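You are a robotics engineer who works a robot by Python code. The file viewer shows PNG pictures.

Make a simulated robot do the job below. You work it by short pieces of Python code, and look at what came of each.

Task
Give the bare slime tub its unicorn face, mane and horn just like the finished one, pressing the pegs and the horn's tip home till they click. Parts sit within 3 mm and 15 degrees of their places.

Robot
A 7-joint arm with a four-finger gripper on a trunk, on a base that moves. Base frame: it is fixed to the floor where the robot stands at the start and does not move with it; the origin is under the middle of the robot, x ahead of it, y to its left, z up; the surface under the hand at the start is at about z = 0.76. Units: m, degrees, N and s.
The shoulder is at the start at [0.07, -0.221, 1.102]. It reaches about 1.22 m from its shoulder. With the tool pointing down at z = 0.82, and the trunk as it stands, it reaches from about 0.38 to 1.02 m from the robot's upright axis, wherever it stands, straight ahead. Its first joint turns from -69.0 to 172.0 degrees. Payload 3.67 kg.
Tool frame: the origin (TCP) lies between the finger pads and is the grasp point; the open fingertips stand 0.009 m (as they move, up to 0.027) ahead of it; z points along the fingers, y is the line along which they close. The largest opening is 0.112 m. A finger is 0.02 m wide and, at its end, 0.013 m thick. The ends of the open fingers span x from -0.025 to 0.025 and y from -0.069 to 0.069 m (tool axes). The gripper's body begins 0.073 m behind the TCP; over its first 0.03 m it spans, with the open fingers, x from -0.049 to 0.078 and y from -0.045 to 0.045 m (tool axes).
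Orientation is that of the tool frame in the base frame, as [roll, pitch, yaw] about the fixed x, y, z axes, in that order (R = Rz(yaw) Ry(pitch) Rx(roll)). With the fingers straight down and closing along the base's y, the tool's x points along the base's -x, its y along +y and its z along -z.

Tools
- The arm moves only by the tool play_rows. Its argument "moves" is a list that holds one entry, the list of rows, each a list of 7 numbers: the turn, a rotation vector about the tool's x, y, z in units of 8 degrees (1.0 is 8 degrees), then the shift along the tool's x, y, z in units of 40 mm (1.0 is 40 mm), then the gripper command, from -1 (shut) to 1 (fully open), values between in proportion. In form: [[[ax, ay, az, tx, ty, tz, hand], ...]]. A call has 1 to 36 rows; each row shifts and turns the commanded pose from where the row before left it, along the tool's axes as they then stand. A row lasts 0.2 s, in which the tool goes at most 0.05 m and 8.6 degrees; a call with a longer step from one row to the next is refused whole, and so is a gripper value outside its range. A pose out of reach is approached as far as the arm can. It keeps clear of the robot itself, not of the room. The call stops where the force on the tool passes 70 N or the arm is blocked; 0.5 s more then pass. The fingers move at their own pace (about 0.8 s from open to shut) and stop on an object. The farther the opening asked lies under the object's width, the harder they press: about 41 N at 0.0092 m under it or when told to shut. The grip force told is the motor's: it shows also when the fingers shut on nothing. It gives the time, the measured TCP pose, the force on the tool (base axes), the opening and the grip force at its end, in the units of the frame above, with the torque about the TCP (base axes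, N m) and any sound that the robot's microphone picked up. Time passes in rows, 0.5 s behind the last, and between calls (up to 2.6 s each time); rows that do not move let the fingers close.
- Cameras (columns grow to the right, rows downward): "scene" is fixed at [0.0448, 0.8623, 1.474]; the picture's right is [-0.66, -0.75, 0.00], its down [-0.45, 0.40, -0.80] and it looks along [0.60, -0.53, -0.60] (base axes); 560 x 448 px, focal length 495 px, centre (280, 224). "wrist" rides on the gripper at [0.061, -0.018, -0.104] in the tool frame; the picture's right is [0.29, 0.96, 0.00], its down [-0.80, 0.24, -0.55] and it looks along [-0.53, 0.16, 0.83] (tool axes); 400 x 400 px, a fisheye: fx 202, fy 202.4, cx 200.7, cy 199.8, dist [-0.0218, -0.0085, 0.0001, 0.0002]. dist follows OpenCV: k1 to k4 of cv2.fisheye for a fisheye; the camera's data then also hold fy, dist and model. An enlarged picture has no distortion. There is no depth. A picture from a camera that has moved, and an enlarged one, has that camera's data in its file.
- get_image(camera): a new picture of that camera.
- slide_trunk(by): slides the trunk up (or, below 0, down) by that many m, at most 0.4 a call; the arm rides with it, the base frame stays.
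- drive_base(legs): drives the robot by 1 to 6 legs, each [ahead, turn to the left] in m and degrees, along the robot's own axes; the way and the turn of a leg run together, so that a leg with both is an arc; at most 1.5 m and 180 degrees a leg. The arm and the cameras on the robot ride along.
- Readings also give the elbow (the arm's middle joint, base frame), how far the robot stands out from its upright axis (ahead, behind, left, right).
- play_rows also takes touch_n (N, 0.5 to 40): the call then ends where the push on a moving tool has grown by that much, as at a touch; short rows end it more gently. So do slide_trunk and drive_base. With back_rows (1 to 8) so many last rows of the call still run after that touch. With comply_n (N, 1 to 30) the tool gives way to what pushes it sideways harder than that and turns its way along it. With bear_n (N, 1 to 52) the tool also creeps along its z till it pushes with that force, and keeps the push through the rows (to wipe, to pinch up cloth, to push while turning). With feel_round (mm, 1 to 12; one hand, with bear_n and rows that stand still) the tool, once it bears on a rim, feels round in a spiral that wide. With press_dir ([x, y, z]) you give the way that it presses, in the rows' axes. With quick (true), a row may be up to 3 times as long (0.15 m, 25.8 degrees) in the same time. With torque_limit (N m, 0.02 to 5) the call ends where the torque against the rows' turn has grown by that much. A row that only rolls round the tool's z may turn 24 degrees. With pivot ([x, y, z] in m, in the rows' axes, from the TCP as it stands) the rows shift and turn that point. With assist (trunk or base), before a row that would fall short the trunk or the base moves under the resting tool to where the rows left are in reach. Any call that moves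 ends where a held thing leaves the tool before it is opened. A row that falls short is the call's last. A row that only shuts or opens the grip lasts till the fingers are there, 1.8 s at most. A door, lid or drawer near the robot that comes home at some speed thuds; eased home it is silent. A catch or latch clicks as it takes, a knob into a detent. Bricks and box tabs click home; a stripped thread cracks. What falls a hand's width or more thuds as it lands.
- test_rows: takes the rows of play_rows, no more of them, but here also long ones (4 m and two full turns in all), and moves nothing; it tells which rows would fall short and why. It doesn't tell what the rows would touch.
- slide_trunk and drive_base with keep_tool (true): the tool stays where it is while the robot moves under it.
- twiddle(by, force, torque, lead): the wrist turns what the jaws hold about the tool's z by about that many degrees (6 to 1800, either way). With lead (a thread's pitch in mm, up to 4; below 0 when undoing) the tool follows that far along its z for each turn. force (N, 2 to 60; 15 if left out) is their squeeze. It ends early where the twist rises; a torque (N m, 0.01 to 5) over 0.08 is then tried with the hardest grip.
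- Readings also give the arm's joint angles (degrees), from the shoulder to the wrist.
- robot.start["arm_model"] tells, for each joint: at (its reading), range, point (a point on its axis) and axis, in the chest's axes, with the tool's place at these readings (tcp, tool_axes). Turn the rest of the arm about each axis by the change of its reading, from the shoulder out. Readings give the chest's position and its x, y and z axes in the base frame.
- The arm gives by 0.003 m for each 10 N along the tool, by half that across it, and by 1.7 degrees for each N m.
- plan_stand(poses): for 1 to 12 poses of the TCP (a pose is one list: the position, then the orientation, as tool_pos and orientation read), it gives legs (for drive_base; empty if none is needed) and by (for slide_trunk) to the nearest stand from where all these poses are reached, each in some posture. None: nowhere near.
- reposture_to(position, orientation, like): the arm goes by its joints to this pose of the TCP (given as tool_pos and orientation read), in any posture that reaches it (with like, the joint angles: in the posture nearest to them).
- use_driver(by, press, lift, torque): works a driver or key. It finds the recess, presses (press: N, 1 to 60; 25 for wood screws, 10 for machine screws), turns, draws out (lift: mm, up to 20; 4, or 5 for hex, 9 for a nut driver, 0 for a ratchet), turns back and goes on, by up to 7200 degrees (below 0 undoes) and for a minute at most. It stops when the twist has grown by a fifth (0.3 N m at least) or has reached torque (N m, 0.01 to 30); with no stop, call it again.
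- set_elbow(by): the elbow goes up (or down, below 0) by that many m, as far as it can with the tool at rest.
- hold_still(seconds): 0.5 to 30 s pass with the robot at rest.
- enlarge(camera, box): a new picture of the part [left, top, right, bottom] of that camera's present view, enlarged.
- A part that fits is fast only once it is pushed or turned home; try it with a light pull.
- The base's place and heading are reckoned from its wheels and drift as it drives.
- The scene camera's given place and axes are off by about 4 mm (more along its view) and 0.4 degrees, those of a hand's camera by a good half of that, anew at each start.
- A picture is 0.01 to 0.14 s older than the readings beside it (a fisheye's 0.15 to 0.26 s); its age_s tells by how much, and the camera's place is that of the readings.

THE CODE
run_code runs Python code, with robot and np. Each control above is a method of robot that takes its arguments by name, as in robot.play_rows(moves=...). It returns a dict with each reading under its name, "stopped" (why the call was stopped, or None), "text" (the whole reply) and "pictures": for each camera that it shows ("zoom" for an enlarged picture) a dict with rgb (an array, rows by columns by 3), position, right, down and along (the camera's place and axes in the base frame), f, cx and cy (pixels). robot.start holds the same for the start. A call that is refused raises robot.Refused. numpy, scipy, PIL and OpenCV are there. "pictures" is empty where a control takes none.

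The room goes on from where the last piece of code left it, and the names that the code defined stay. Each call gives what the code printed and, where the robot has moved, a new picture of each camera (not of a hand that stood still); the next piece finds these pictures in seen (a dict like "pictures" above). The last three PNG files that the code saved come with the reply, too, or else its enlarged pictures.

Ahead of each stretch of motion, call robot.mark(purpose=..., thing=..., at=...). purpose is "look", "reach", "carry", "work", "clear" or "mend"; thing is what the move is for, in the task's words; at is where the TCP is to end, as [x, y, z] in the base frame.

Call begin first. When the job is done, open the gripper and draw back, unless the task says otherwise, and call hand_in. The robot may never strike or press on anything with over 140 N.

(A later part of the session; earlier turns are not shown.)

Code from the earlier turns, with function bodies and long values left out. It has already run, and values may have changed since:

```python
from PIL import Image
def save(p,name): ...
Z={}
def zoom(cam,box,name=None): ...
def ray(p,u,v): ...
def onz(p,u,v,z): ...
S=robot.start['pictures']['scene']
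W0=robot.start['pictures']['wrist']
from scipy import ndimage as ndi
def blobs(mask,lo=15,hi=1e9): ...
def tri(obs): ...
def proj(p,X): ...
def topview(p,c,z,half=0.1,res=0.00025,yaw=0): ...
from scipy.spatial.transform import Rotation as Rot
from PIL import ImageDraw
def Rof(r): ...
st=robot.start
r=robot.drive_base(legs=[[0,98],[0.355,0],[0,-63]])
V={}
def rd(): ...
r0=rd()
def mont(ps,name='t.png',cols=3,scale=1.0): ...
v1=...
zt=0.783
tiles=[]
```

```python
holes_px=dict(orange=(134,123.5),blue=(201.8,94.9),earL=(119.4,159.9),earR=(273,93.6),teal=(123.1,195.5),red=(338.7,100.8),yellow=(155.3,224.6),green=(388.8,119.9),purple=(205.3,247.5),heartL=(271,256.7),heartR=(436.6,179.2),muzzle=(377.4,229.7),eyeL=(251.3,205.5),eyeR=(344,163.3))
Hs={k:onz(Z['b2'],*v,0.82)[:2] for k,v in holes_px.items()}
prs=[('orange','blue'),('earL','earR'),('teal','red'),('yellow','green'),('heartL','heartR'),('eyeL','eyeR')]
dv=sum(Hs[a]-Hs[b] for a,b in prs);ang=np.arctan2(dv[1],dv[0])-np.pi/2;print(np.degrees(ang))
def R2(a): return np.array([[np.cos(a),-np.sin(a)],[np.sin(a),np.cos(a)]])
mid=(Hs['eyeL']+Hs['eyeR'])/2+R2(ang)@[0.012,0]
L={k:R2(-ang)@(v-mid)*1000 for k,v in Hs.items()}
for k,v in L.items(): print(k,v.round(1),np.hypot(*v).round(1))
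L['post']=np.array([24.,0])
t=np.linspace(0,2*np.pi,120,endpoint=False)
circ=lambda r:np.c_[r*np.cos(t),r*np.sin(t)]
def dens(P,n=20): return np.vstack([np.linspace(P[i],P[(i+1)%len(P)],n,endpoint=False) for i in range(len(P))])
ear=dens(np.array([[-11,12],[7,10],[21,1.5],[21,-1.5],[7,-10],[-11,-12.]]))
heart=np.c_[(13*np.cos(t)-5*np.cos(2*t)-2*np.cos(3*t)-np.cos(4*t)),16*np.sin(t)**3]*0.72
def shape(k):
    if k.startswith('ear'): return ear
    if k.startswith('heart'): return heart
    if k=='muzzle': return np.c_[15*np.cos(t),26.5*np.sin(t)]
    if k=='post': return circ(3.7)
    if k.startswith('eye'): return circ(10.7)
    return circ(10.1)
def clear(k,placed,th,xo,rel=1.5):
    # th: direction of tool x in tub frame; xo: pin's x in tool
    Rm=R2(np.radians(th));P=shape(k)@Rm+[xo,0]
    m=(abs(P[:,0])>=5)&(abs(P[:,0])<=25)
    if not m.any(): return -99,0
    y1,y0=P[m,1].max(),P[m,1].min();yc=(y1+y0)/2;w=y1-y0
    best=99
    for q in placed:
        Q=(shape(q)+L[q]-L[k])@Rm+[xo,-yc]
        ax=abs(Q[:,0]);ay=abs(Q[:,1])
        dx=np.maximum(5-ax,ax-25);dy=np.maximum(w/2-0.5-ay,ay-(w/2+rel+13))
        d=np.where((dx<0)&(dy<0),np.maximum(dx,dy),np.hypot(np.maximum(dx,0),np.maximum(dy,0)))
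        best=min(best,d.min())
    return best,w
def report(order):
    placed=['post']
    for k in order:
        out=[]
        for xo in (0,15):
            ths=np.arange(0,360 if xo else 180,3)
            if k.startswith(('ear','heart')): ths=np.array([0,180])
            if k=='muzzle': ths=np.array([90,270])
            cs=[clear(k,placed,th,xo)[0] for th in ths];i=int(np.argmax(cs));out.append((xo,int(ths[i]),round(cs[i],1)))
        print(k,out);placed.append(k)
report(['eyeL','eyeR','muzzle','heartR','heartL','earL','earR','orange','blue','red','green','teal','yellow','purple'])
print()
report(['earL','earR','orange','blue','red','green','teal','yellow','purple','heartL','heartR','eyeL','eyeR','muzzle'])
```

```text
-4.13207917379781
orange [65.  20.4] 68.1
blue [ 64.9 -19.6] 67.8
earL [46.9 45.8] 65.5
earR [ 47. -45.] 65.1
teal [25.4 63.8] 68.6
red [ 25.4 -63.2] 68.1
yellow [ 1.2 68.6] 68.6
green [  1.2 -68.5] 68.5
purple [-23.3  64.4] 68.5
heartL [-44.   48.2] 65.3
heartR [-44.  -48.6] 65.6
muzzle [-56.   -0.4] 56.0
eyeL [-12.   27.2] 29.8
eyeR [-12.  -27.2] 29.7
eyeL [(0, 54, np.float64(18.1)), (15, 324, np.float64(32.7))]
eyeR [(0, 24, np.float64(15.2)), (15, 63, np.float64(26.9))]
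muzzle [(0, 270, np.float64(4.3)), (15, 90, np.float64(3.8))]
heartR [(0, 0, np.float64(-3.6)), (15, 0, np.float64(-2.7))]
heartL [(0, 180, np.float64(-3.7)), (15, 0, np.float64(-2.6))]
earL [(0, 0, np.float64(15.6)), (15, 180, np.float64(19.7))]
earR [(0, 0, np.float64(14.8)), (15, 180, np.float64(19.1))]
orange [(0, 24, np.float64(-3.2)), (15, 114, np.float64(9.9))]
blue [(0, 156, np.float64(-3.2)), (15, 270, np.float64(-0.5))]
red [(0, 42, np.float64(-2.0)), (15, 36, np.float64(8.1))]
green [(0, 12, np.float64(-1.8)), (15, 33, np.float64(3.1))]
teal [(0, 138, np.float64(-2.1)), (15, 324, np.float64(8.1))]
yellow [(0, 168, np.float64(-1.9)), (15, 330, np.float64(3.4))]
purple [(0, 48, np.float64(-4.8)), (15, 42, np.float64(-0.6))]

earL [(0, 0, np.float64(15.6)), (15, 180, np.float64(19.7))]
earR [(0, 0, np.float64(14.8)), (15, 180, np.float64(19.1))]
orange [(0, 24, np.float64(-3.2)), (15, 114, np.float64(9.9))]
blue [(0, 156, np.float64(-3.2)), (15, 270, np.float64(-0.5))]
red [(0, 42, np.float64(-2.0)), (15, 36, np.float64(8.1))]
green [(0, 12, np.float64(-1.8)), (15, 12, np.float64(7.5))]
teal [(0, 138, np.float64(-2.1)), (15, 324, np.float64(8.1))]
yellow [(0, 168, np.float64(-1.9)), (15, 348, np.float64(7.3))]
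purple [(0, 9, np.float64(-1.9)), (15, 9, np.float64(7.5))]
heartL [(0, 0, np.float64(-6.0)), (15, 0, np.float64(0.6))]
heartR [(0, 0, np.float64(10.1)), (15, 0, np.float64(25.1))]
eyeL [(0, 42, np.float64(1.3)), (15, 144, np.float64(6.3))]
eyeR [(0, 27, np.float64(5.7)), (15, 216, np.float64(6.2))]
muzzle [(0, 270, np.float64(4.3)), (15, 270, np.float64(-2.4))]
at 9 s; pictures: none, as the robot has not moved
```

```python
def report2(order,rng=(70,260)):
    placed=['post']
    for k in order:
        out=[]
        for xo in ((0,) if k=='muzzle' else (15,17,19)):
            ths=np.arange(rng[0],rng[1],2)
            if k.startswith(('ear','heart')): ths=np.array([180])
            if k=='muzzle': ths=np.array([90])
            cs=np.array([clear(k,placed,th,xo)[0] for th in ths]);i=int(np.argmax(cs))
            ok=ths[cs>min(cs[i]-1.0,5)]
            out.append((xo,int(ths[i]),float(round(cs[i],1)),(int(ok.min()),int(ok.max()))))
        print(k,out);placed.append(k)
report2(['heartL','heartR','muzzle','eyeL','eyeR','purple','yellow','teal','earL','green','red','earR','blue','orange'])

from scipy.interpolate import PchipInterpolator, CubicSpline
def Rdown(yaw): return Rot.from_euler('xyz',[180,0,yaw],degrees=True).as_matrix()
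def gcmd(w): return float(np.clip(w/0.112*2-1,-1,1))
last=r
def rows_from(P,R,poses):
    rows=[]
    for p,Rn,g in poses:
        rv=Rot.from_matrix(R.T@Rn).as_rotvec(degrees=True)/8
        tv=R.T@(p-P)/0.04
        rows.append([*map(float,rv),*map(float,tv),float(g)]);P,R=p,Rn
    return rows
def path(P,R,pts,yaw1,g0,g1,vmax=0.04,wmax=7.5,yaw0=None,rot_span=(0,1),g_span=(0,1),nmin=3,R1=None):
    """smooth path through pts (corner-rounded), yaw blended; returns poses"""
    pts=np.vstack([P]+[np.array(q,float) for q in pts])
    # dense polyline with rounded corners
    D=[pts[0]]
    for i in range(1,len(pts)-1):
        a,b,c=pts[i-1:i+2];la,lc=np.linalg.norm(b-a),np.linalg.norm(c-b)
        ra=min(la*(0.55 if i==1 else .5),0.09);rc=min(lc*(0.55 if i==len(pts)-2 else .5),0.09)
        s=b+(a-b)/la*ra;e=b+(c-b)/lc*rc
        for u in np.linspace(0,1,15): D.append((1-u)**2*s+2*u*(1-u)*b+u*u*e)
    D.append(pts[-1]);D=np.array(D)
    s=np.r_[0,np.cumsum(np.linalg.norm(np.diff(D,axis=0),axis=1))];Ltot=s[-1]
    y0=np.degrees(np.arctan2(R[1,0],R[0,0]))%360 if yaw0 is None else yaw0
    tilt0=Rot.from_matrix(Rdown(y0).T@R).as_rotvec()
    for n in range(nmin,200):
        u=np.arange(1,n+1)/n
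        # trapezoid-like ease
        a=min(0.5,3.0/n);f=np.where(u<a,u*u/(2*a),np.where(u>1-a,(1-a)-(1-u)**2/(2*a),u-a/2))/(1-a)
        ps=np.c_[[np.interp(f*Ltot,s,D[:,k]) for k in range(3)]].T
        fr=np.clip((f-rot_span[0])/(rot_span[1]-rot_span[0]),0,1)
        ys=y0+(yaw1-y0)*fr
        if np.linalg.norm(np.diff(np.vstack([P,ps]),axis=0),axis=1).max()<=vmax and abs(np.diff(np.r_[y0,ys])).max()<=wmax: break
    fg=np.clip((f-g_span[0])/(g_span[1]-g_span[0]),0,1)
    return [(ps[i],Rdown(ys[i])@Rot.from_rotvec(tilt0*(1-f[i])).as_matrix(),g0+(g1-g0)*fg[i]) for i in range(n)]
def cur(): return np.array(last['tool_pos']),Rof(last)
P,R=cur()
hp=np.array([0.8003,0.5759]);yaw=197
tgt=np.r_[hp-0.015*np.array([np.cos(np.radians(yaw)),np.sin(np.radians(yaw))]),0.86]
ps=path(P,R,[[tgt[0],tgt[1],0.95],tgt],yaw,1,gcmd(0.04))
rows=rows_from(P,R,ps);print(len(rows))
print(robot.test_rows(moves=[rows]))
```

```text
heartL [(15, 180, 32.1, (180, 180)), (17, 180, 30.5, (180, 180)), (19, 180, 29.0, (180, 180))]
heartR [(15, 180, 32.3, (180, 180)), (17, 180, 30.8, (180, 180)), (19, 180, 29.3, (180, 180))]
muzzle [(0, 90, 11.7, (90, 90))]
eyeL [(15, 198, 7.3, (140, 202)), (17, 200, 8.4, (142, 208)), (19, 202, 9.5, (94, 212))]
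eyeR [(15, 162, 7.2, (158, 220)), (17, 160, 8.4, (154, 218)), (19, 158, 9.5, (148, 218))]
purple [(15, 232, 3.6, (186, 236)), (17, 232, 5.3, (230, 238)), (19, 234, 7.3, (226, 246))]
yellow [(15, 192, 6.8, (180, 200)), (17, 194, 8.4, (168, 210)), (19, 194, 10.2, (158, 220))]
teal [(15, 168, 7.3, (160, 178)), (17, 168, 9.0, (150, 188)), (19, 168, 10.7, (138, 198))]
earL [(15, 180, 1.4, (180, 180)), (17, 180, 3.4, (180, 180)), (19, 180, 5.4, (180, 180))]
green [(15, 126, 20.4, (70, 220)), (17, 126, 22.4, (70, 220)), (19, 126, 24.4, (70, 218))]
red [(15, 192, 7.5, (182, 202)), (17, 192, 9.2, (172, 212)), (19, 192, 11.0, (162, 224))]
earR [(15, 180, 1.5, (180, 180)), (17, 180, 3.5, (180, 180)), (19, 180, 5.5, (180, 180))]
blue [(15, 246, 9.9, (226, 258)), (17, 240, 11.0, (222, 258)), (19, 236, 12.1, (216, 258))]
orange [(15, 90, -0.5, (90, 152)), (17, 152, 0.6, (150, 154)), (19, 154, 1.8, (150, 156))]
12
{'stopped': None, 'text': 'every row is in reach', 'every row is in reach': '', 'pictures': {}}
at 9 s; pictures: scene, wrist
```

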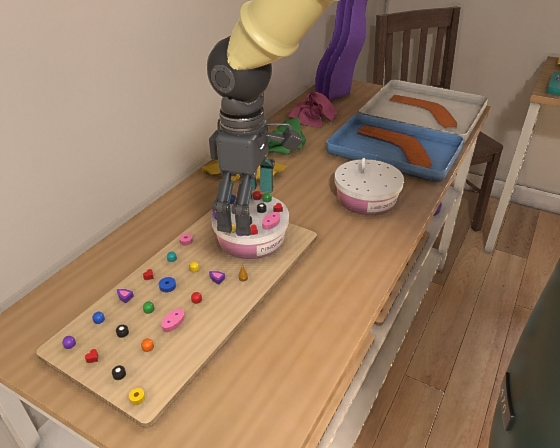

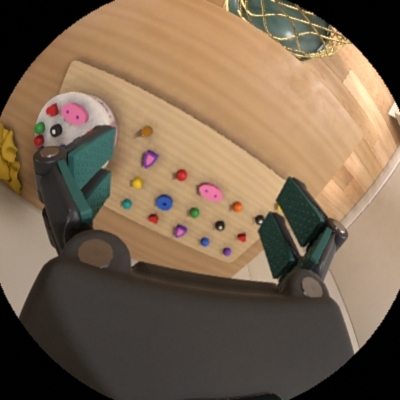

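```python
def brief(r):
    print('t',r['time'],'pos',r['tool_pos'],'ori',r['orientation'],'F',r['ft_force'],'T',r['torque'],'open',r['opening'],'grip',r['grip_force'],'stop',r['stopped'])
    known=('time','tool_pos','orientation','ft_force','torque','opening','grip_force','elbow','trunk travel','robot x','stands out','chest')
    for l in r['text'].split('\n'):
        if not l.startswith(known): print('   ',l)
def play(ps,**kw):
    global last
    P,R=cur();rows=rows_from(P,R,ps)
    last=robot.play_rows(moves=[rows],**kw);brief(last)
    print('   err mm',((np.array(last['tool_pos'])-ps[-1][0])*1000).round(2))
    return last
robot.mark(purpose='reach',thing='heart cheek peg',at=[float(tgt[0]),float(tgt[1]),0.80])
r=play(ps)
```

```text
t 12.7 pos [0.8169, 0.5824, 0.8588] ori [-179.8, -0.3, -162.7] F [0.8, -0.3, 0.3] T [-0.01, 0.01, -0.01] open 0.0398 grip 0.0 stop None
    joint angles: [129.6, -3.9, -11.6, 88.0, 16.3, -43.9, -0.2]
    joints allow a turn about the tool's z of: [130.0, -220.0]
   err mm [ 2.26  2.11 -1.2 ]
at 13 s; pictures: scene, wrist
```

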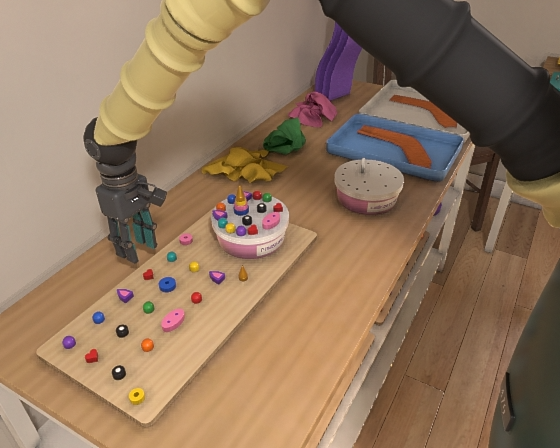

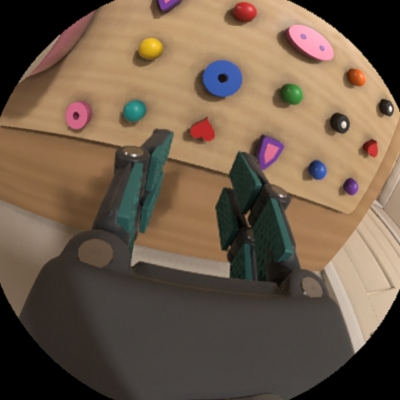

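```python
def box(u,v,h=34): 
    u=min(max(u,h),400-h);v=min(max(v,h),400-h)
    return [int(u-h),int(v-h),int(u+h),int(v+h)]
v2=[zoom('wrist',box(*q)) for q in ((203,130),(222,78),(268,152),(308,45),(345,122),(80,115),(160,155),(238,185),(150,48))]
V['v2']=dict(r=last,pics=v2)
mont(v2)
for p in v2: print(p['position'],p['f'],p['cx'],p['cy'])
P,R=cur();p=v2[0]
print('cam in tool',R.T@(p['position']-P),R.T@p['right'],R.T@p['down'],R.T@p['along'])
```

```text
[0.7632 0.5469 0.9623] 1008.9 186.5 580.1
[0.7632 0.5469 0.9623] 701.9 99.0 727.3
[0.7632 0.5469 0.9623] 938.4 -156.7 456.4
[0.7632 0.5469 0.9623] 235.3 -104.9 504.5
[0.7632 0.5469 0.9623] 415.4 -260.3 458.0
[0.7632 0.5469 0.9623] 533.9 651.7 523.3
[0.7632 0.5469 0.9623] 1047.3 433.8 456.0
[0.7632 0.5469 0.9623] 1106.9 -18.5 287.3
[0.7632 0.5469 0.9623] 445.7 380.2 697.2
cam in tool [ 0.0624 -0.0183 -0.1031] [ 0.2869  0.958  -0.0019] [-0.7973  0.2377 -0.5548] [-0.531   0.1606  0.832 ]
at 13 s; pictures: t.png
```

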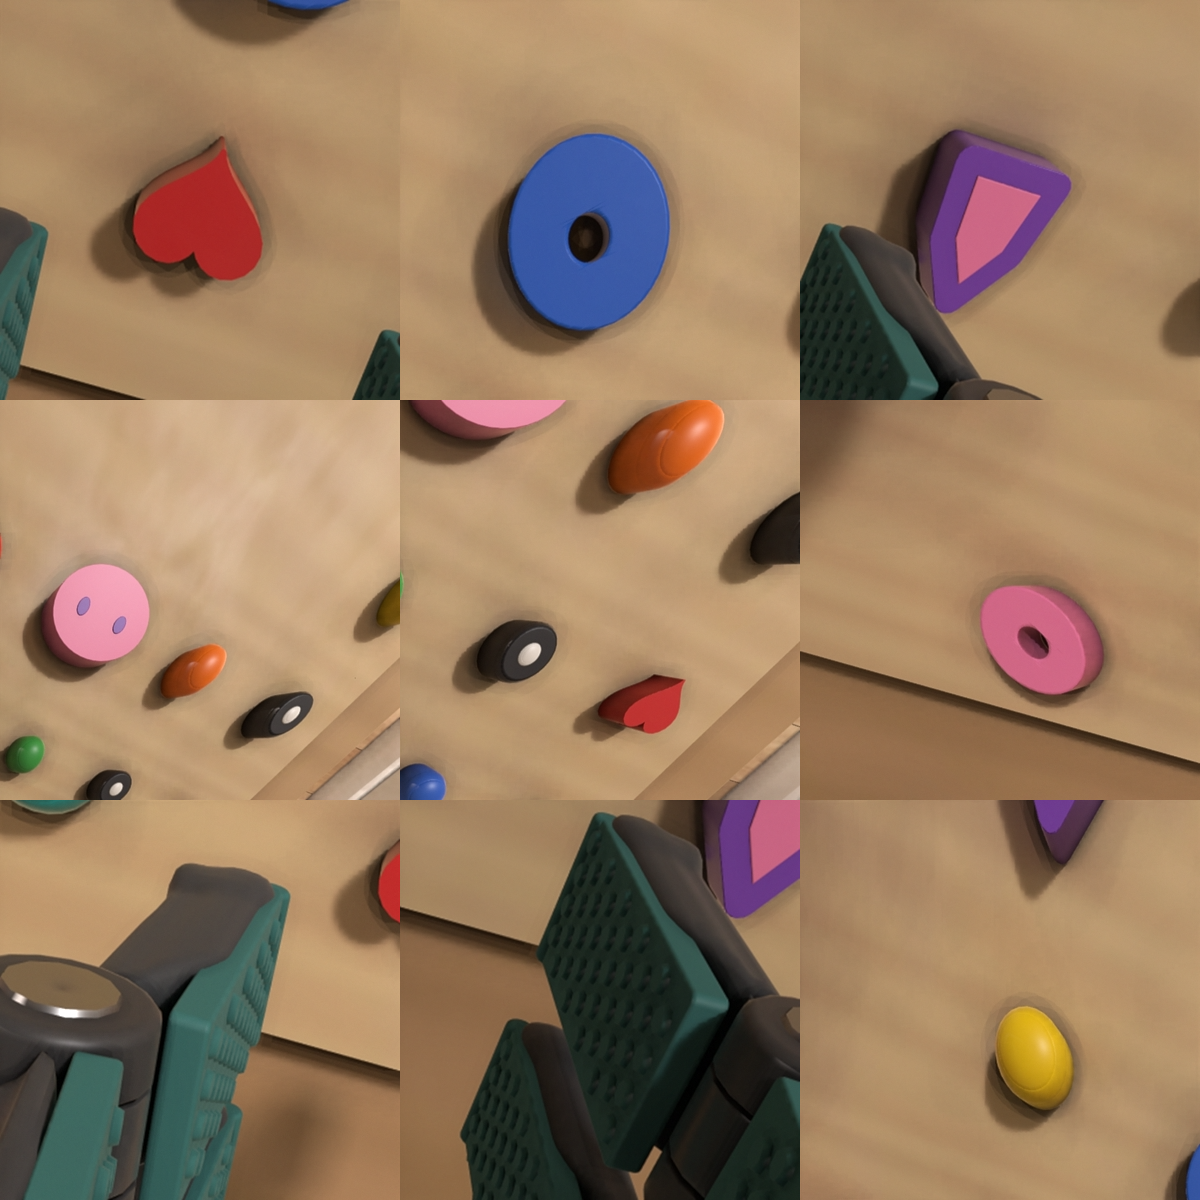

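```python
def camR(p): 
    M=np.c_[p['right'],p['down'],p['along']];U,_,Vt=np.linalg.svd(M);return U@Vt
for nm,rr,p in (('start',st,W0),('v1',V['v1']['r'],V['v1']['r']['pictures']['wrist']),('v1z',V['v1']['r'],v1[0]),('v2',last,last['pictures']['wrist']),('v2z',last,v2[0]),('seen',last,seen['wrist'])):
    R=Rof(rr);print(nm,p['position'],(R.T@(p['position']-rr['tool_pos'])*1000).round(1),Rot.from_matrix(R.T@camR(p)).as_euler('xyz',degrees=True).round(2),Rot.from_matrix(camR(p)).as_euler('xyz',degrees=True).round(2))
print({k:v for k,v in last.items() if k not in('pictures','text')})
am=st['arm_model']
def fk(q):
    T=np.eye(4)
    for i in range(7):
        Rj=Rot.from_rotvec(np.array(am['axis'][i])/np.linalg.norm(am['axis'][i])*np.radians(q[i]-am['at'][i])).as_matrix();pt=np.array(am['point'][i])
        Tj=np.eye(4);Tj[:3,:3]=Rj;Tj[:3,3]=pt-Rj@pt;T=T@Tj
    return T[:3,:3]@am['tcp']+T[:3,3],T[:3,:3]@np.array(am['tool_axes']).T
pp,RR=fk(last['joint angles']);C=np.array(last['chest axes']).T
print(C@pp+last['chest position'],Rot.from_matrix(C@RR).as_euler('xyz',degrees=True))
```

```text
Traceback (most recent call last):
  File "code16", line 4, in <module>
    for nm,rr,p in (('start',st,W0),('v1',V['v1']['r'],V['v1']['r']['pictures']['wrist']),('v1z',V['v1']['r'],v1[0]),('v2',last,last['pictures']['wrist']),('v2z',last,v2[0]),('seen',last,seen['wrist'])):
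                                                       ~~~~~~~~~~~~~~~~~~~~~~~~^^^^^^^^^
KeyError: 'wrist'
at 13 s; pictures: none, as the robot has not moved
```

```python
for nm,rr,p in (('start',st,W0),('v1z',V['v1']['r'],v1[0]),('v2z',last,v2[0]),('v2new',last,zoom('wrist',box(200,200)))):
    R=Rof(rr);print(nm,p['position'],(R.T@(p['position']-rr['tool_pos'])*1000).round(1),Rot.from_matrix(R.T@camR(p)).as_euler('xyz',degrees=True).round(2),Rot.from_matrix(camR(p)).as_euler('xyz',degrees=True).round(2))
print({k:v for k,v in last.items() if k not in('pictures','text')})
am=st['arm_model']
def fk(q):
    T=np.eye(4)
    for i in range(7):
        Rj=Rot.from_rotvec(np.array(am['axis'][i])/np.linalg.norm(am['axis'][i])*np.radians(q[i]-am['at'][i])).as_matrix();pt=np.array(am['point'][i])
        Tj=np.eye(4);Tj[:3,:3]=Rj;Tj[:3,3]=pt-Rj@pt;T=T@Tj
    return T[:3,:3]@am['tcp']+T[:3,3],T[:3,:3]@np.array(am['tool_axes']).T
pp,RR=fk(last['joint angles']);C=np.array(last['chest axes']).T
print(C@pp+last['chest position'],Rot.from_matrix(C@RR).as_euler('xyz',degrees=True))
```

```text
start [ 0.521  -0.2636  1.1218] [  62.1  -19.7 -103.8] [-33.67   0.03  73.34] [146.33  -0.03 106.66]
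v1z [0.5401 0.4284 1.1227] [  60.3  -17.2 -103.9] [-33.65  -0.16  73.13] [146.3   -0.03 140.17]
v2z [0.7632 0.5469 0.9623] [  62.4  -18.3 -103.1] [-33.7    0.11  73.33] [146.65  -0.   123.97]
v2new [0.7632 0.5469 0.9623] [  62.4  -18.3 -103.1] [-33.7    0.11  73.33] [146.65  -0.   123.97]
{'stopped': None, 'time': 12.7, 'tool_pos': [0.8169, 0.5824, 0.8588], 'orientation': [-179.8, -0.3, -162.7], 'ft_force': [0.8, -0.3, 0.3], 'torque': [-0.01, 0.01, -0.01], 'opening': 0.0398, 'grip_force': 0.0, 'joint angles': [129.6, -3.9, -11.6, 88.0, 16.3, -43.9, -0.2], 'elbow': [0.4782, 0.4707, 1.4058], "joints allow a turn about the tool's z of": [130.0, -220.0], 'trunk travel left (down, up)': [-0.55, 0.29], 'robot x, y, heading': [-0.0399, 0.3633, 33.4], 'stands out': [0.903, 0.28, 0.3, 0.344], 'chest position': [-0.0385, 0.3601, 1.1009], 'chest axes': [[0.8341, 0.5517, -0.0003], [-0.5517, 0.8341, 0.0004], [0.0005, -0.0002, 1.0]]}
[0.8169 0.5829 0.8597] [-179.7933   -0.2496 -162.7684]
at 13 s; pictures: 043_zoom.png
```

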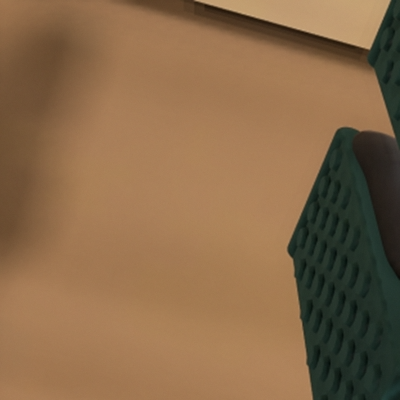

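```python
from scipy.optimize import least_squares
Rc_nom=(Rot.from_matrix(np.array([Rof(rr).T@camR(p) for rr,p in ((st,W0),(V['v1']['r'],v1[0]),(last,v2[0]))])).mean()).as_matrix()
tc_nom=np.array([0.061,-0.018,-0.104])
def toolcam(p,Rc,tc):
    q=dict(p);q['position']=tc;q['right'],q['down'],q['along']=Rc.T;return q
# pad corners (pixel), tool coords in mm ; None z = unknown tip z at 40 mm opening
obs=[(Z['pl'],310,98,25,-1,0),(Z['pl'],306.5,206,5,-1,0),(Z['pl'],304.5,250,-5,-1,0),(Z['pl'],302,334,-25,-1,0),
     (Z['pr'],146,32,25,1,0),(Z['pr'],100.5,105.5,5,1,0),(Z['pr'],80,138,-5,1,0),(Z['pr'],44,196,-25,1,0),
     (v2[6],291,90,25,-1,1),(v2[6],243,308,-5,-1,1),
     (v2[7],196,13,25,1,1),(v2[7],137,154,5,1,1),(v2[7],108,220,-5,1,1),(v2[7],60.5,337,-25,1,1)]
def res(x):
    Rc=Rot.from_rotvec(np.radians(x[3:6])).as_matrix()@Rc_nom;tc=tc_nom+x[:3]/1000;o=[]
    for p,u,v,X,s,k in obs:
        w=(111.9,39.8)[k]/2+x[7];z=(9,x[6])[k]
        o+=list((proj(toolcam(p,Rc,tc),np.array([X,s*w,z])/1000)-[u,v])/p['f']*140/0.15)
    return np.r_[o,x[:3]/2.5,x[3:6]/0.25,x[7]/0.5,(x[6]-26.3)/0.7]
s=least_squares(res,[0,0,0,0,0,0,26.5,0]);print(s.x.round(2));print((s.fun*0.15).round(2))
cov=np.linalg.inv(s.jac.T@s.jac);print(np.sqrt(np.diag(cov)).round(2))
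xc=s.x
Rc=Rot.from_rotvec(np.radians(xc[3:6])).as_matrix()@Rc_nom;tc=tc_nom+xc[:3]/1000
ims=[]
for p,sg,k in ((Z['pl'],-1,0),(Z['pr'],1,0),(v2[6],-1,1),(v2[7],1,1)):
    im=Image.fromarray(p['rgb']).resize((800,800),Image.LANCZOS);d=ImageDraw.Draw(im)
    w=((111.9,39.8)[k]/2+xc[7])/1000;z=(9,xc[6])[k]/1000
    for xa,xb in((-.025,-.005),(.005,.025)):
        pts=np.array([[xa,sg*w,z-.04],[xa,sg*w,z],[xb,sg*w,z],[xb,sg*w,z-.04]])
        d.line([tuple(q) for q in proj(toolcam(p,Rc,tc),pts)*2+.5],fill=(255,255,0))
    ims.append(im)
mont(ims,cols=2,scale=0.9)
```

```text
[ 1.29  1.12 -1.91 -0.31  0.41 -0.06 26.02  2.38]
[-0.2   0.56 -0.37 -0.45 -0.34 -0.17 -0.51 -1.11  0.09  0.39  0.38 -0.13  0.56 -0.3   0.7  -0.53  0.75  1.13  0.78  0.45 -0.64  0.35 -0.59  0.25 -0.24 -0.14
 -0.23 -0.58  0.08  0.07 -0.11 -0.19  0.24 -0.04  0.71 -0.06]
[0.35 0.44 0.33 0.15 0.18 0.08 0.22 0.09]
at 13 s; pictures: t.png
```

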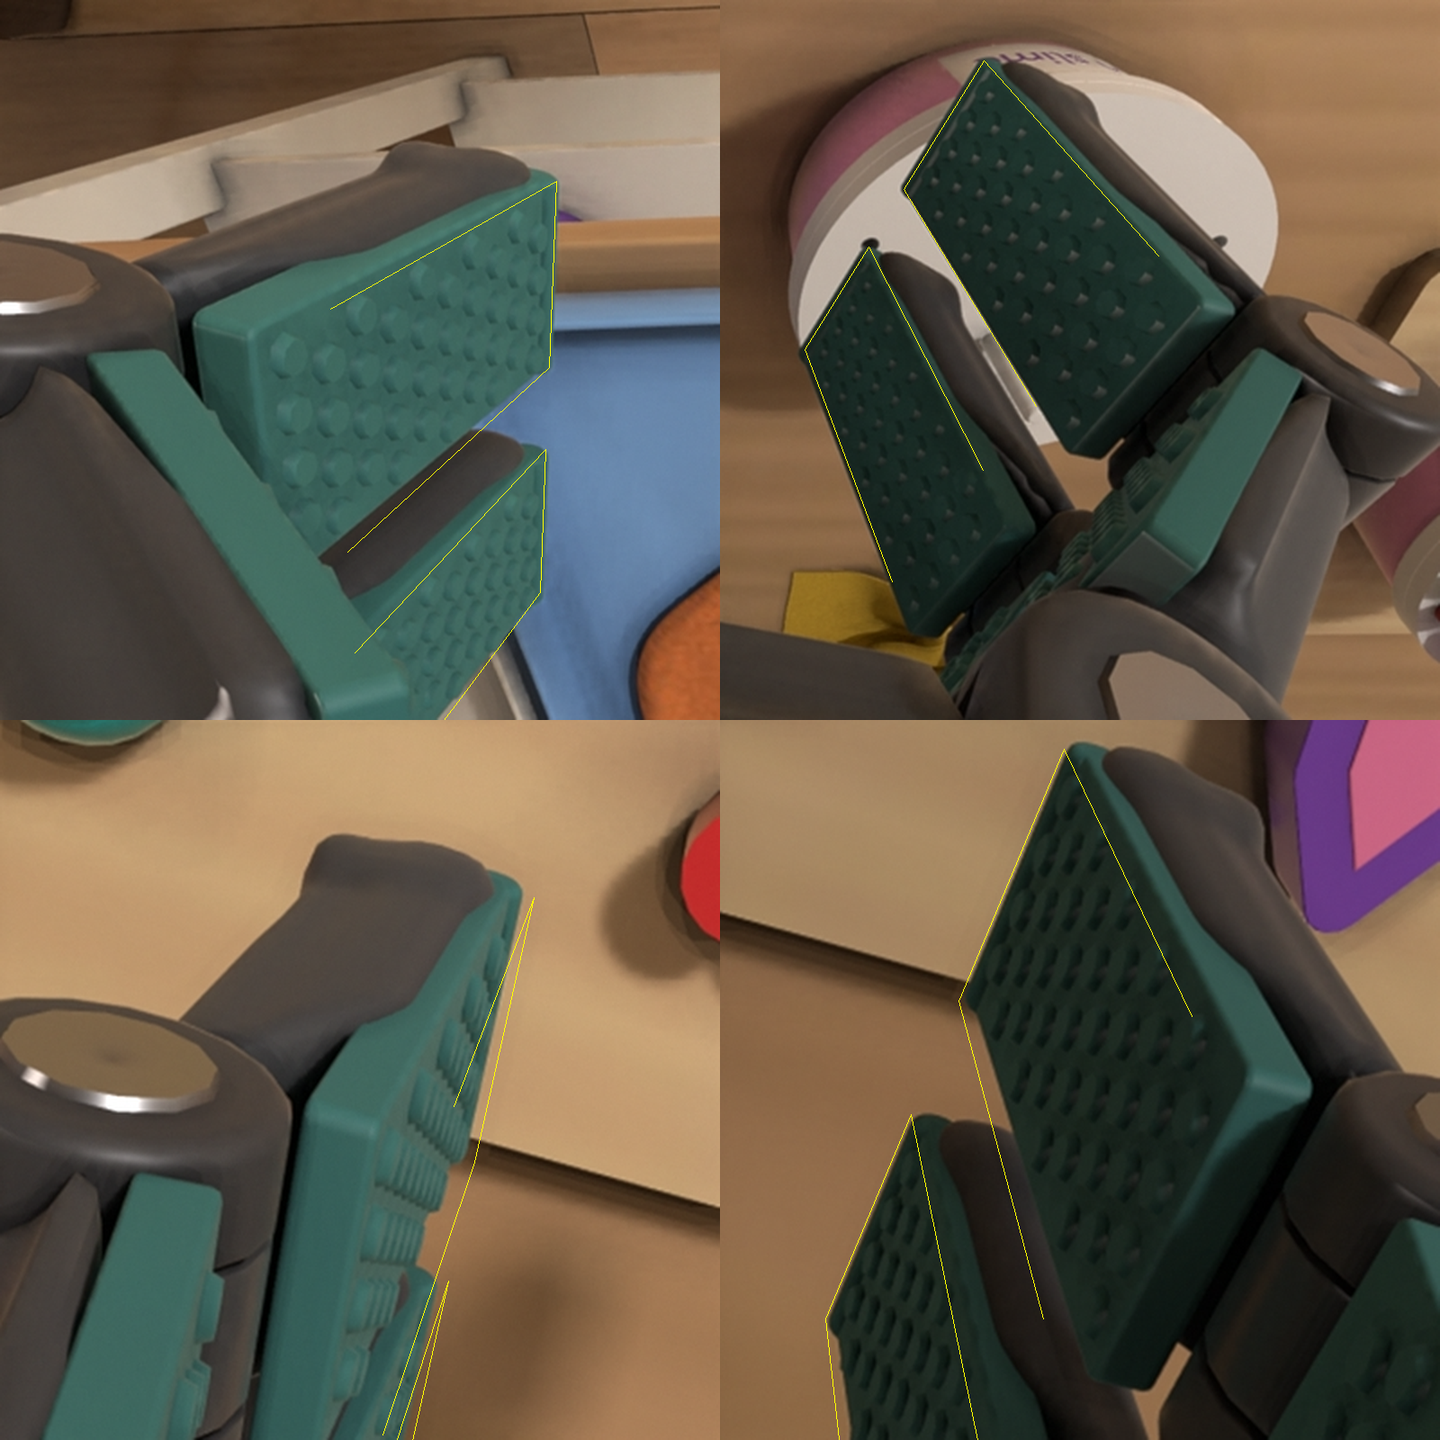

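```python
def res(x):
    Rc=Rot.from_rotvec(np.radians(x[3:6])).as_matrix()@Rc_nom;tc=tc_nom+x[:3]/1000;o=[]
    for p,u,v,X,s,k in obs:
        w=(111.9,39.8)[k]/2+x[7+k];z=(9,x[6])[k]
        o+=list((proj(toolcam(p,Rc,tc),np.array([X,s*w,z])/1000)-[u,v])/p['f']*140/0.3)
    return np.r_[o,x[:3]/2.5,x[3:6]/0.25,(x[6]-26.3)/0.7]
s=least_squares(res,[0,0,0,0,0,0,26.5,0,0]);print(s.x.round(2));print((s.fun*0.3).round(2))
xc=s.x
Rc=Rot.from_rotvec(np.radians(xc[3:6])).as_matrix()@Rc_nom;tc=tc_nom+xc[:3]/1000
def toolpose(p):
    Rt=camR(p)@Rc_nom.T;return p['position']-Rt@tc_nom,Rt
def fix(p,pose=None):
    Pt,Rt=toolpose(p) if pose is None else pose
    q=dict(p);q['position']=Pt+Rt@tc;q['right'],q['down'],q['along']=(Rt@Rc).T;return q
print('tool from cam',toolpose(v2[0])[0],last['tool_pos'])
LM=dict(nos1=[(v1[2],237,180),(v2[3],83,206)],nos2=[(v1[2],288,208.5),(v2[3],119,225)],eye1=[(v1[4],82,204),(v2[4],129,254)],eye2=[(v1[4],303,177),(v2[3],291,315)],
 bring=[(v1[1],292,192),(v2[1],189,237)],h1notch=[(v1[1],227,287),(v2[0],194,253)],earc1=[(v1[3],57,190),(v2[2],178,176)],earc2=[(v1[3],84,202),(v2[2],240,195.5)],eartip=[(v1[3],47,224),(v2[2],159,284)])
for k,o in LM.items(): print(k,tri([(fix(p),u,v) for p,u,v in o]),'raw',tri(o))
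```

```text
[ 0.44  2.35  1.83 -0.06  0.06  0.01 26.27  0.28  2.45]
[ 0.08  0.12 -0.05 -0.21 -0.    0.31 -0.14 -0.29  0.04 -0.06 -0.06 -0.02 -0.02  0.02 -0.1   0.1   0.02  0.09  0.02  0.2   0.11 -0.21 -0.08  0.17  0.17 -0.05
  0.03 -0.22  0.05  0.28  0.22 -0.07  0.07  0.02 -0.01]
tool from cam [0.8156 0.5819 0.8579] [0.8169, 0.5824, 0.8588]
nos1 (array([0.6605, 0.5941, 0.7828]), [1.17, 1.17]) raw (array([0.6624, 0.5918, 0.7855]), [1.34, 1.34])
nos2 (array([0.6539, 0.6151, 0.7827]), [1.1, 1.1]) raw (array([0.6558, 0.6127, 0.7854]), [1.3, 1.3])
eye1 (array([0.6961, 0.6881, 0.7831]), [1.24, 1.24]) raw (array([0.6977, 0.6854, 0.7859]), [1.53, 1.53])
eye2 (array([0.6165, 0.7352, 0.7832]), [1.16, 1.16]) raw (array([0.6184, 0.7325, 0.7856]), [1.49, 1.49])
bring (array([0.7469, 0.5628, 0.7822]), [0.92, 0.92]) raw (array([0.7483, 0.5605, 0.7854]), [0.99, 0.99])
h1notch (array([0.8007, 0.5781, 0.7851]), [1.06, 1.06]) raw (array([0.8016, 0.5756, 0.7889]), [1.09, 1.09])
earc1 (array([0.7704, 0.6325, 0.7834]), [1.18, 1.18]) raw (array([0.7717, 0.6298, 0.7868]), [1.38, 1.38])
earc2 (array([0.7666, 0.645 , 0.7831]), [0.93, 0.93]) raw (array([0.7679, 0.6422, 0.7864]), [1.16, 1.16])
eartip (array([0.7888, 0.6461, 0.7805]), [0.69, 0.69]) raw (array([0.7899, 0.6432, 0.7841]), [0.91, 0.91])
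at 13 s; pictures: none, as the robot has not moved
```

```python
def samp(img,uv):
    return np.stack([ndi.map_coordinates(img[...,c],[uv[...,1],uv[...,0]],order=1,mode='nearest') for c in range(img.shape[2])],-1)
def edgefit(p,model,x0,free,rngs=(10,5,3,3),prior=None,show=None,keep=None):
    """model(x)-> closed curve(s) of 3D pts list; free: idx list. x in mm/deg"""
    img=ndi.gaussian_filter(p['rgb'].astype(float),(0.8,0.8,0));x=np.array(x0,float)
    def uvs(x): return [proj(p,c) for c in model(x)]
    for rg in rngs:
        cs=uvs(x);U=np.vstack(cs)
        T=np.vstack([np.roll(c,-1,0)-np.roll(c,1,0) for c in cs]);N=np.c_[T[:,1],-T[:,0]];N/=np.linalg.norm(N,axis=1)[:,None]+1e-9
        ss=np.arange(-rg-1,rg+1.01,0.25);S_=samp(img,U[:,None]+N[:,None]*ss[None,:,None])
        G=np.linalg.norm(S_[:,8:]-S_[:,:-8],axis=2);s2=ss[4:-4]
        k=(G*np.exp(-0.5*(s2/(rg*1.0))**2)).argmax(1);off=s2[k];gm=G[np.arange(len(k)),k]
        ok=(gm>10)&(U[:,0]>2)&(U[:,1]>2)&(U[:,0]<img.shape[1]-3)&(U[:,1]<img.shape[0]-3)
        if keep is not None: ok&=keep
        E=U+N*off[:,None];w=np.minimum(gm/40,1)
        def f(y):
            xx=x.copy();xx[free]=y
            return (((np.vstack(uvs(xx))-E)*N).sum(1)*w)[ok]
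        so=least_squares(f,x[free],loss='cauchy',f_scale=0.6,diff_step=None,x_scale=1.0);x[free]=so.x
    im=Image.fromarray(p['rgb']).resize((p['rgb'].shape[1]*2,p['rgb'].shape[0]*2),Image.LANCZOS);d=ImageDraw.Draw(im)
    for c in uvs(x):
        for q in c*2+.5: d.ellipse([q[0]-1,q[1]-1,q[0]+1,q[1]+1],fill=(0,255,255))
    return x,float(np.median(abs(so.fun))),float((abs(so.fun)<0.8).sum()/len(U)),im
def prism(outl):
    def m(x): # x,y,z mm, yaw deg, scale
        Q=outl*x[4]@R2(np.radians(x[3])).T+x[:2]
        return [np.c_[Q,np.full(len(Q),x[2])]/1000]
    return m
def resamp(P,n=100):
    P=np.vstack([P,P[:1]]);s=np.r_[0,np.cumsum(np.linalg.norm(np.diff(P,axis=0),axis=1))];u=np.linspace(0,s[-1],n,endpoint=False)
    return np.c_[np.interp(u,s,P[:,0]),np.interp(u,s,P[:,1])]
HEART=resamp(heart)
x,e,fr,im=edgefit(fix(v2[0]),prism(HEART),[*(onz(fix(v2[0]),200,218,0.783)[:2]*1000),783,17,1],[0,1,3,4],rngs=(14,8,4,3));print(x,e,fr)
x1,e,fr,im1=edgefit(fix(v1[1]),prism(HEART),[*(onz(fix(v1[1]),230,276,0.783)[:2]*1000),783,17,1],[0,1,3,4],rngs=(6,4,3,2));print(x1,e,fr)
mont([im,im1])
```

```text
[796.3388 575.6144 783.      16.7968   0.9971] 0.39860964319780706 0.74
[796.7963 577.6668 783.      17.9814   1.0053] 0.22983535063970148 0.96
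at 13 s; pictures: t.png
```

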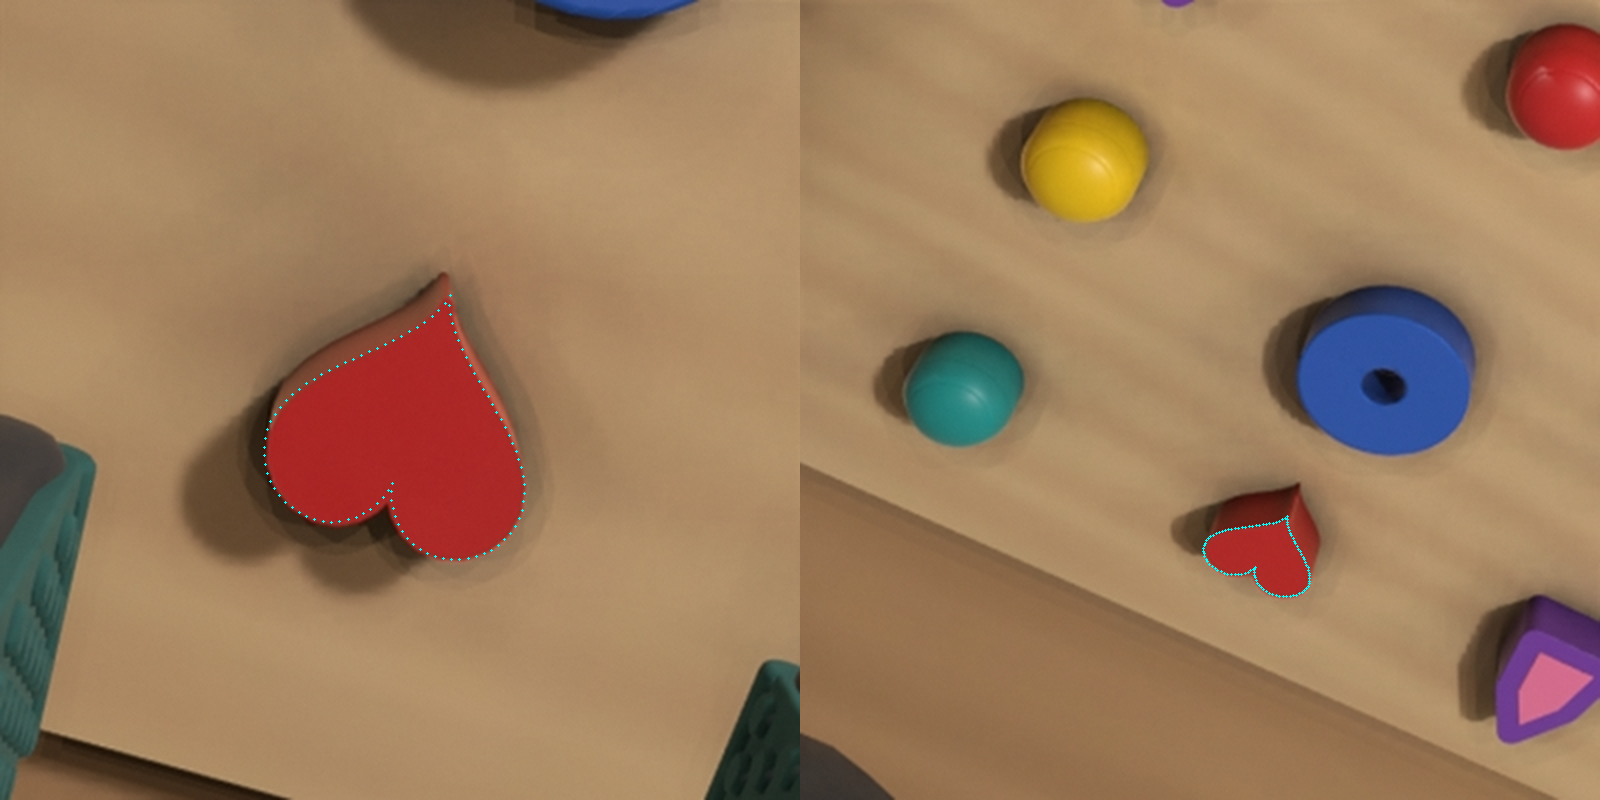

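```python
def snap(u=200,v=200,h=34): return zoom('wrist',box(u,v,h))
CP=toolpose(v2[0])
def cur(): return CP
def play(ps,**kw):
    global last,CP
    P,R=cur();rows=rows_from(P,R,ps)
    last=robot.play_rows(moves=[rows],**kw);brief(last)
    CP=toolpose(robot.get_image(camera='wrist')['pictures']['wrist'])
    print('   cam-pose',(CP[0]*1000).round(1),Rot.from_matrix(CP[1]).as_euler('xyz',degrees=True).round(2),'err mm',((CP[0]-ps[-1][0])*1000).round(2),'read err',((np.array(last['tool_pos'])-ps[-1][0])*1000).round(2))
    return last
def ux(yaw): return np.array([np.cos(np.radians(yaw)),np.sin(np.radians(yaw))])
P,R=cur()
tgt=np.r_[x[:2]/1000-0.016*ux(197),0.8008]
ps=path(P,R,[[tgt[0],tgt[1],0.83],tgt],197,gcmd(0.04),gcmd(0.034),vmax=0.02)
print(len(ps))
robot.mark(purpose='reach',thing='heart cheek peg',at=tgt.tolist())
play(ps)
def tsnap(X,h=34):
    W=dict(W0);uv=proj(toolcam(W,Rc,tc),np.array(X)/1000);return snap(uv[0],uv[1],h)
def tcam(p): return toolcam(p,Rc,tc)
p=tsnap([16,0,18],40)
def tprism(outl):
    def m(x):
        Q=(outl*x[4]*[1,-1])@R2(np.radians(x[3])).T+x[:2]
        return [np.c_[Q,np.full(len(Q),x[2])]/1000]
    return m
xh,e,fr,im=edgefit(tcam(p),tprism(HEART),[16,0,17.8,180,1],[0,1,2,3],rngs=(14,8,4,3));print(xh,e,fr)
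sc=robot.get_image(camera='scene')['pictures']['scene']
def ssnap(X,w=93):
    uv=proj(S,X);h=w*0.8;u=min(max(uv[0],w/2),560-w/2);v=min(max(uv[1],h/2),448-h/2)
    return zoom('scene',[int(u-w/2),int(v-h/2),int(u+w/2),int(v+h/2)])
mont([im,Image.fromarray(ssnap(tgt-[0,0,0.01])['rgb']).resize((1000,800),Image.LANCZOS)])
```

```text
6
t 14.3 pos [0.8107, 0.5802, 0.8041] ori [-179.8, 0.2, -163.0] F [0.6, -0.4, -0.4] T [0.03, 0.0, 0.03] open 0.0353 grip 0.1 stop None
    joint angles: [125.7, -3.2, -10.7, 88.6, 16.8, -38.8, -0.4]
    joints allow a turn about the tool's z of: [200.0, -220.0]
   cam-pose [810.5 578.9 802.1] [-179.89    0.27 -163.06] err mm [-1.1  -1.35  1.25] read err [-0.94 -0.09  3.3 ]
[ 15.5902   1.134   18.8994 180.1083   1.    ] 0.319847365231625 0.71
at 14 s; pictures: scene, wrist, t.png
```

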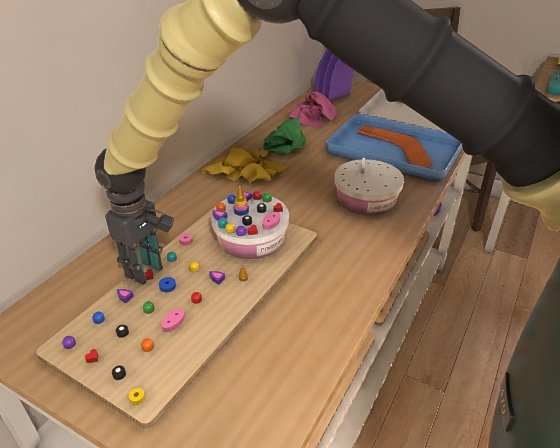

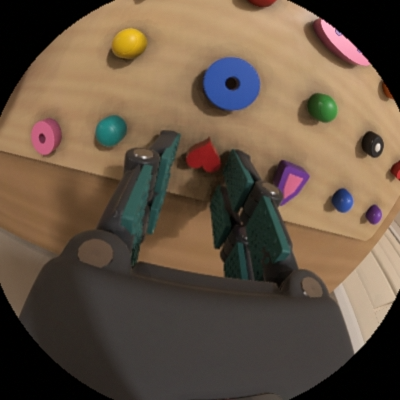

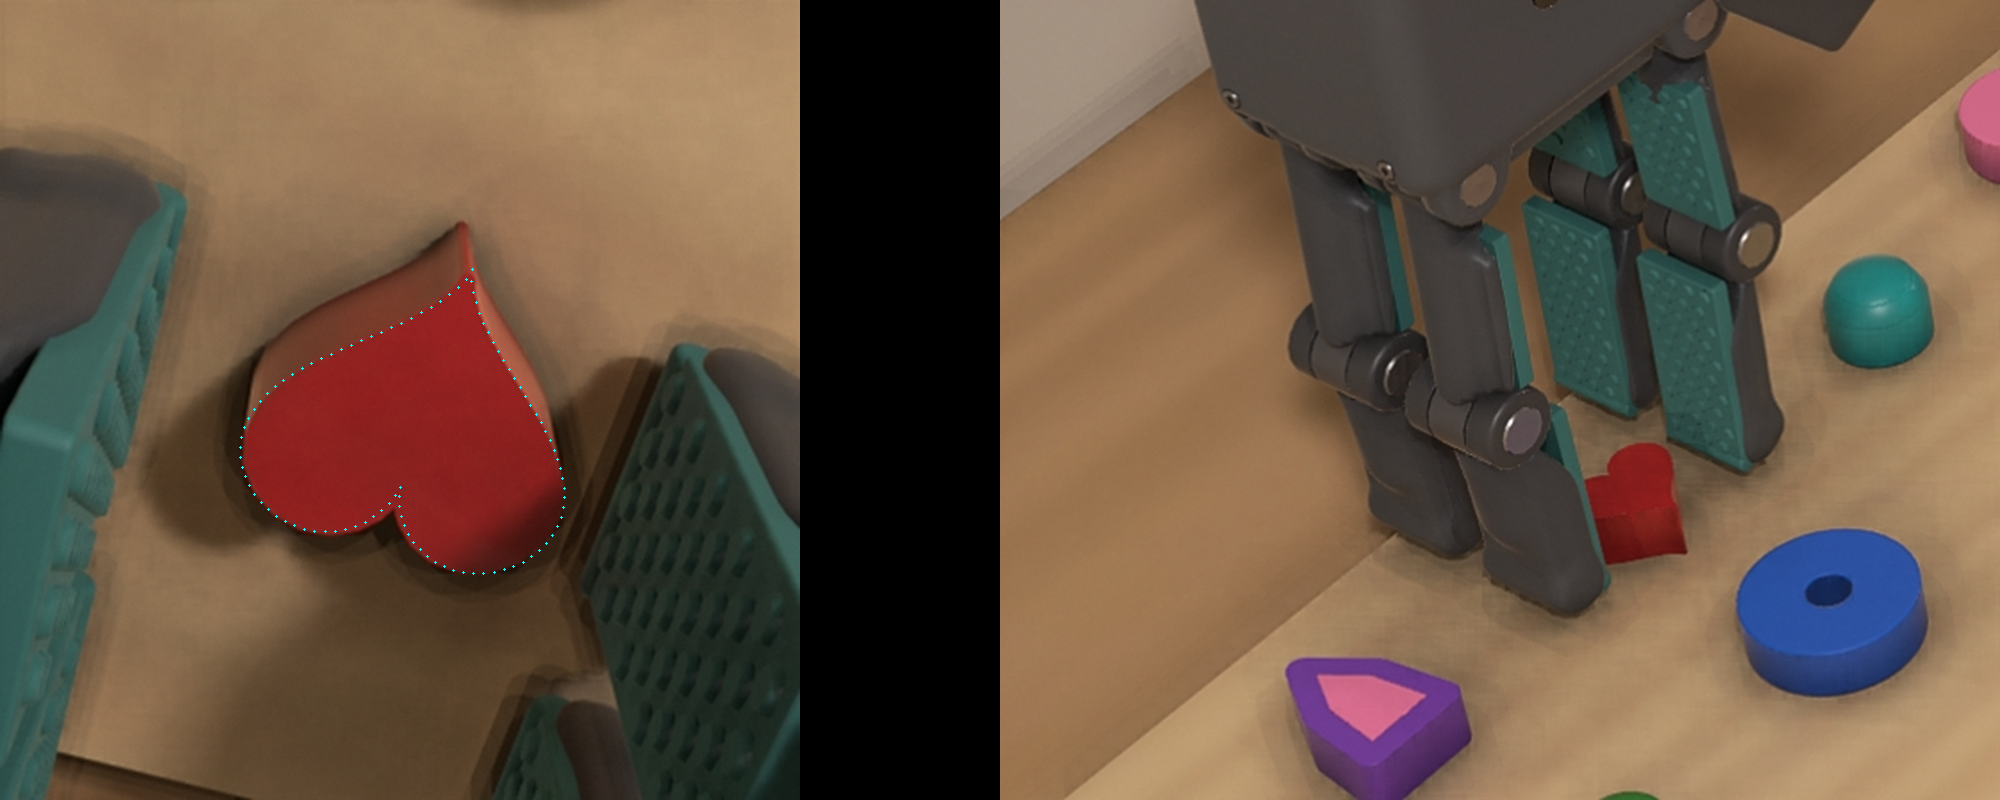

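```python
def T4(P,R): T=np.eye(4);T[:3,:3]=R;T[:3,3]=P;return T
def integ(T,rows):
    for r_ in rows: T=T@T4(np.array(r_[3:6])*0.04,Rot.from_rotvec(np.array(r_[:3])*8,degrees=True).as_matrix())
    return T
CMD=integ(T4(*toolpose(v1[0])),rows)
def dcmd(P,R): return ((P-CMD[:3,3])*1000).round(2),Rot.from_matrix(R@CMD[:3,:3].T).as_rotvec(degrees=True).round(2)
print('v2 actual-cmd',dcmd(*toolpose(v2[0])))
CMD=integ(CMD,rows_from(*toolpose(v2[0]),ps));print('now',dcmd(*CP))
def playrows(rows,**kw):
    global last,CP,CMD
    last=robot.play_rows(moves=[rows],**kw);brief(last);CMD=integ(CMD,rows)
    CP=toolpose(robot.get_image(camera='wrist')['pictures']['wrist'])
    print('   cam-pose',(CP[0]*1000).round(1),Rot.from_matrix(CP[1]).as_euler('xyz',degrees=True).round(2),'actual-cmd',*dcmd(*CP))
    return last
def play(ps,**kw):
    playrows(rows_from(*cur(),ps),**kw);print('   err mm',((CP[0]-ps[-1][0])*1000).round(2))
def row(dx=0,dy=0,dz=0,g=None,rz=0): return [0,0,rz/8,dx/40,dy/40,dz/40,g]
GH=gcmd(0.008)
playrows([row(0,1.0,1.0,gcmd(0.03)),row(g=GH),row(g=GH)])
p=tsnap([16,0,18],40)
xh,e,fr,im=edgefit(tcam(p),tprism(HEART),[16,0,17.8,180,1],[0,1,2,3],rngs=(14,8,4,3));print(xh,e,fr)
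Z['h1_grip']=p;G1=CP
mont([im,Image.fromarray(ssnap(tgt-[0,0,0.01])['rgb']).resize((1000,800),Image.LANCZOS)])
```

```text
v2 actual-cmd (array([ 0.68,  0.43, -2.09]), array([-0.05,  0.37,  0.11]))
now (array([-0.79, -0.98, -0.81]), array([-0.08,  0.08,  0.05]))
t 15.1 pos [0.8104, 0.5807, 0.8036] ori [-179.8, 0.2, -163.0] F [1.0, -1.0, 2.1] T [0.0, 0.03, 0.01] open 0.023 grip 41.2 stop None
    mean force: [0.37, -0.19, 2.43]
    joint angles: [125.7, -3.3, -10.7, 88.6, 16.8, -38.8, -0.3]
    joints allow a turn about the tool's z of: [200.0, -220.0]
   cam-pose [812.1 580.4 803. ] [-179.96    0.18 -163.01] actual-cmd [ 1.07 -0.5   1.12] [-0.03  0.19  0.1 ]
[ 16.1083  -0.5157  17.5106 181.4636   1.    ] 0.36439947684092977 0.62
at 15 s; pictures: scene, wrist, t.png
```

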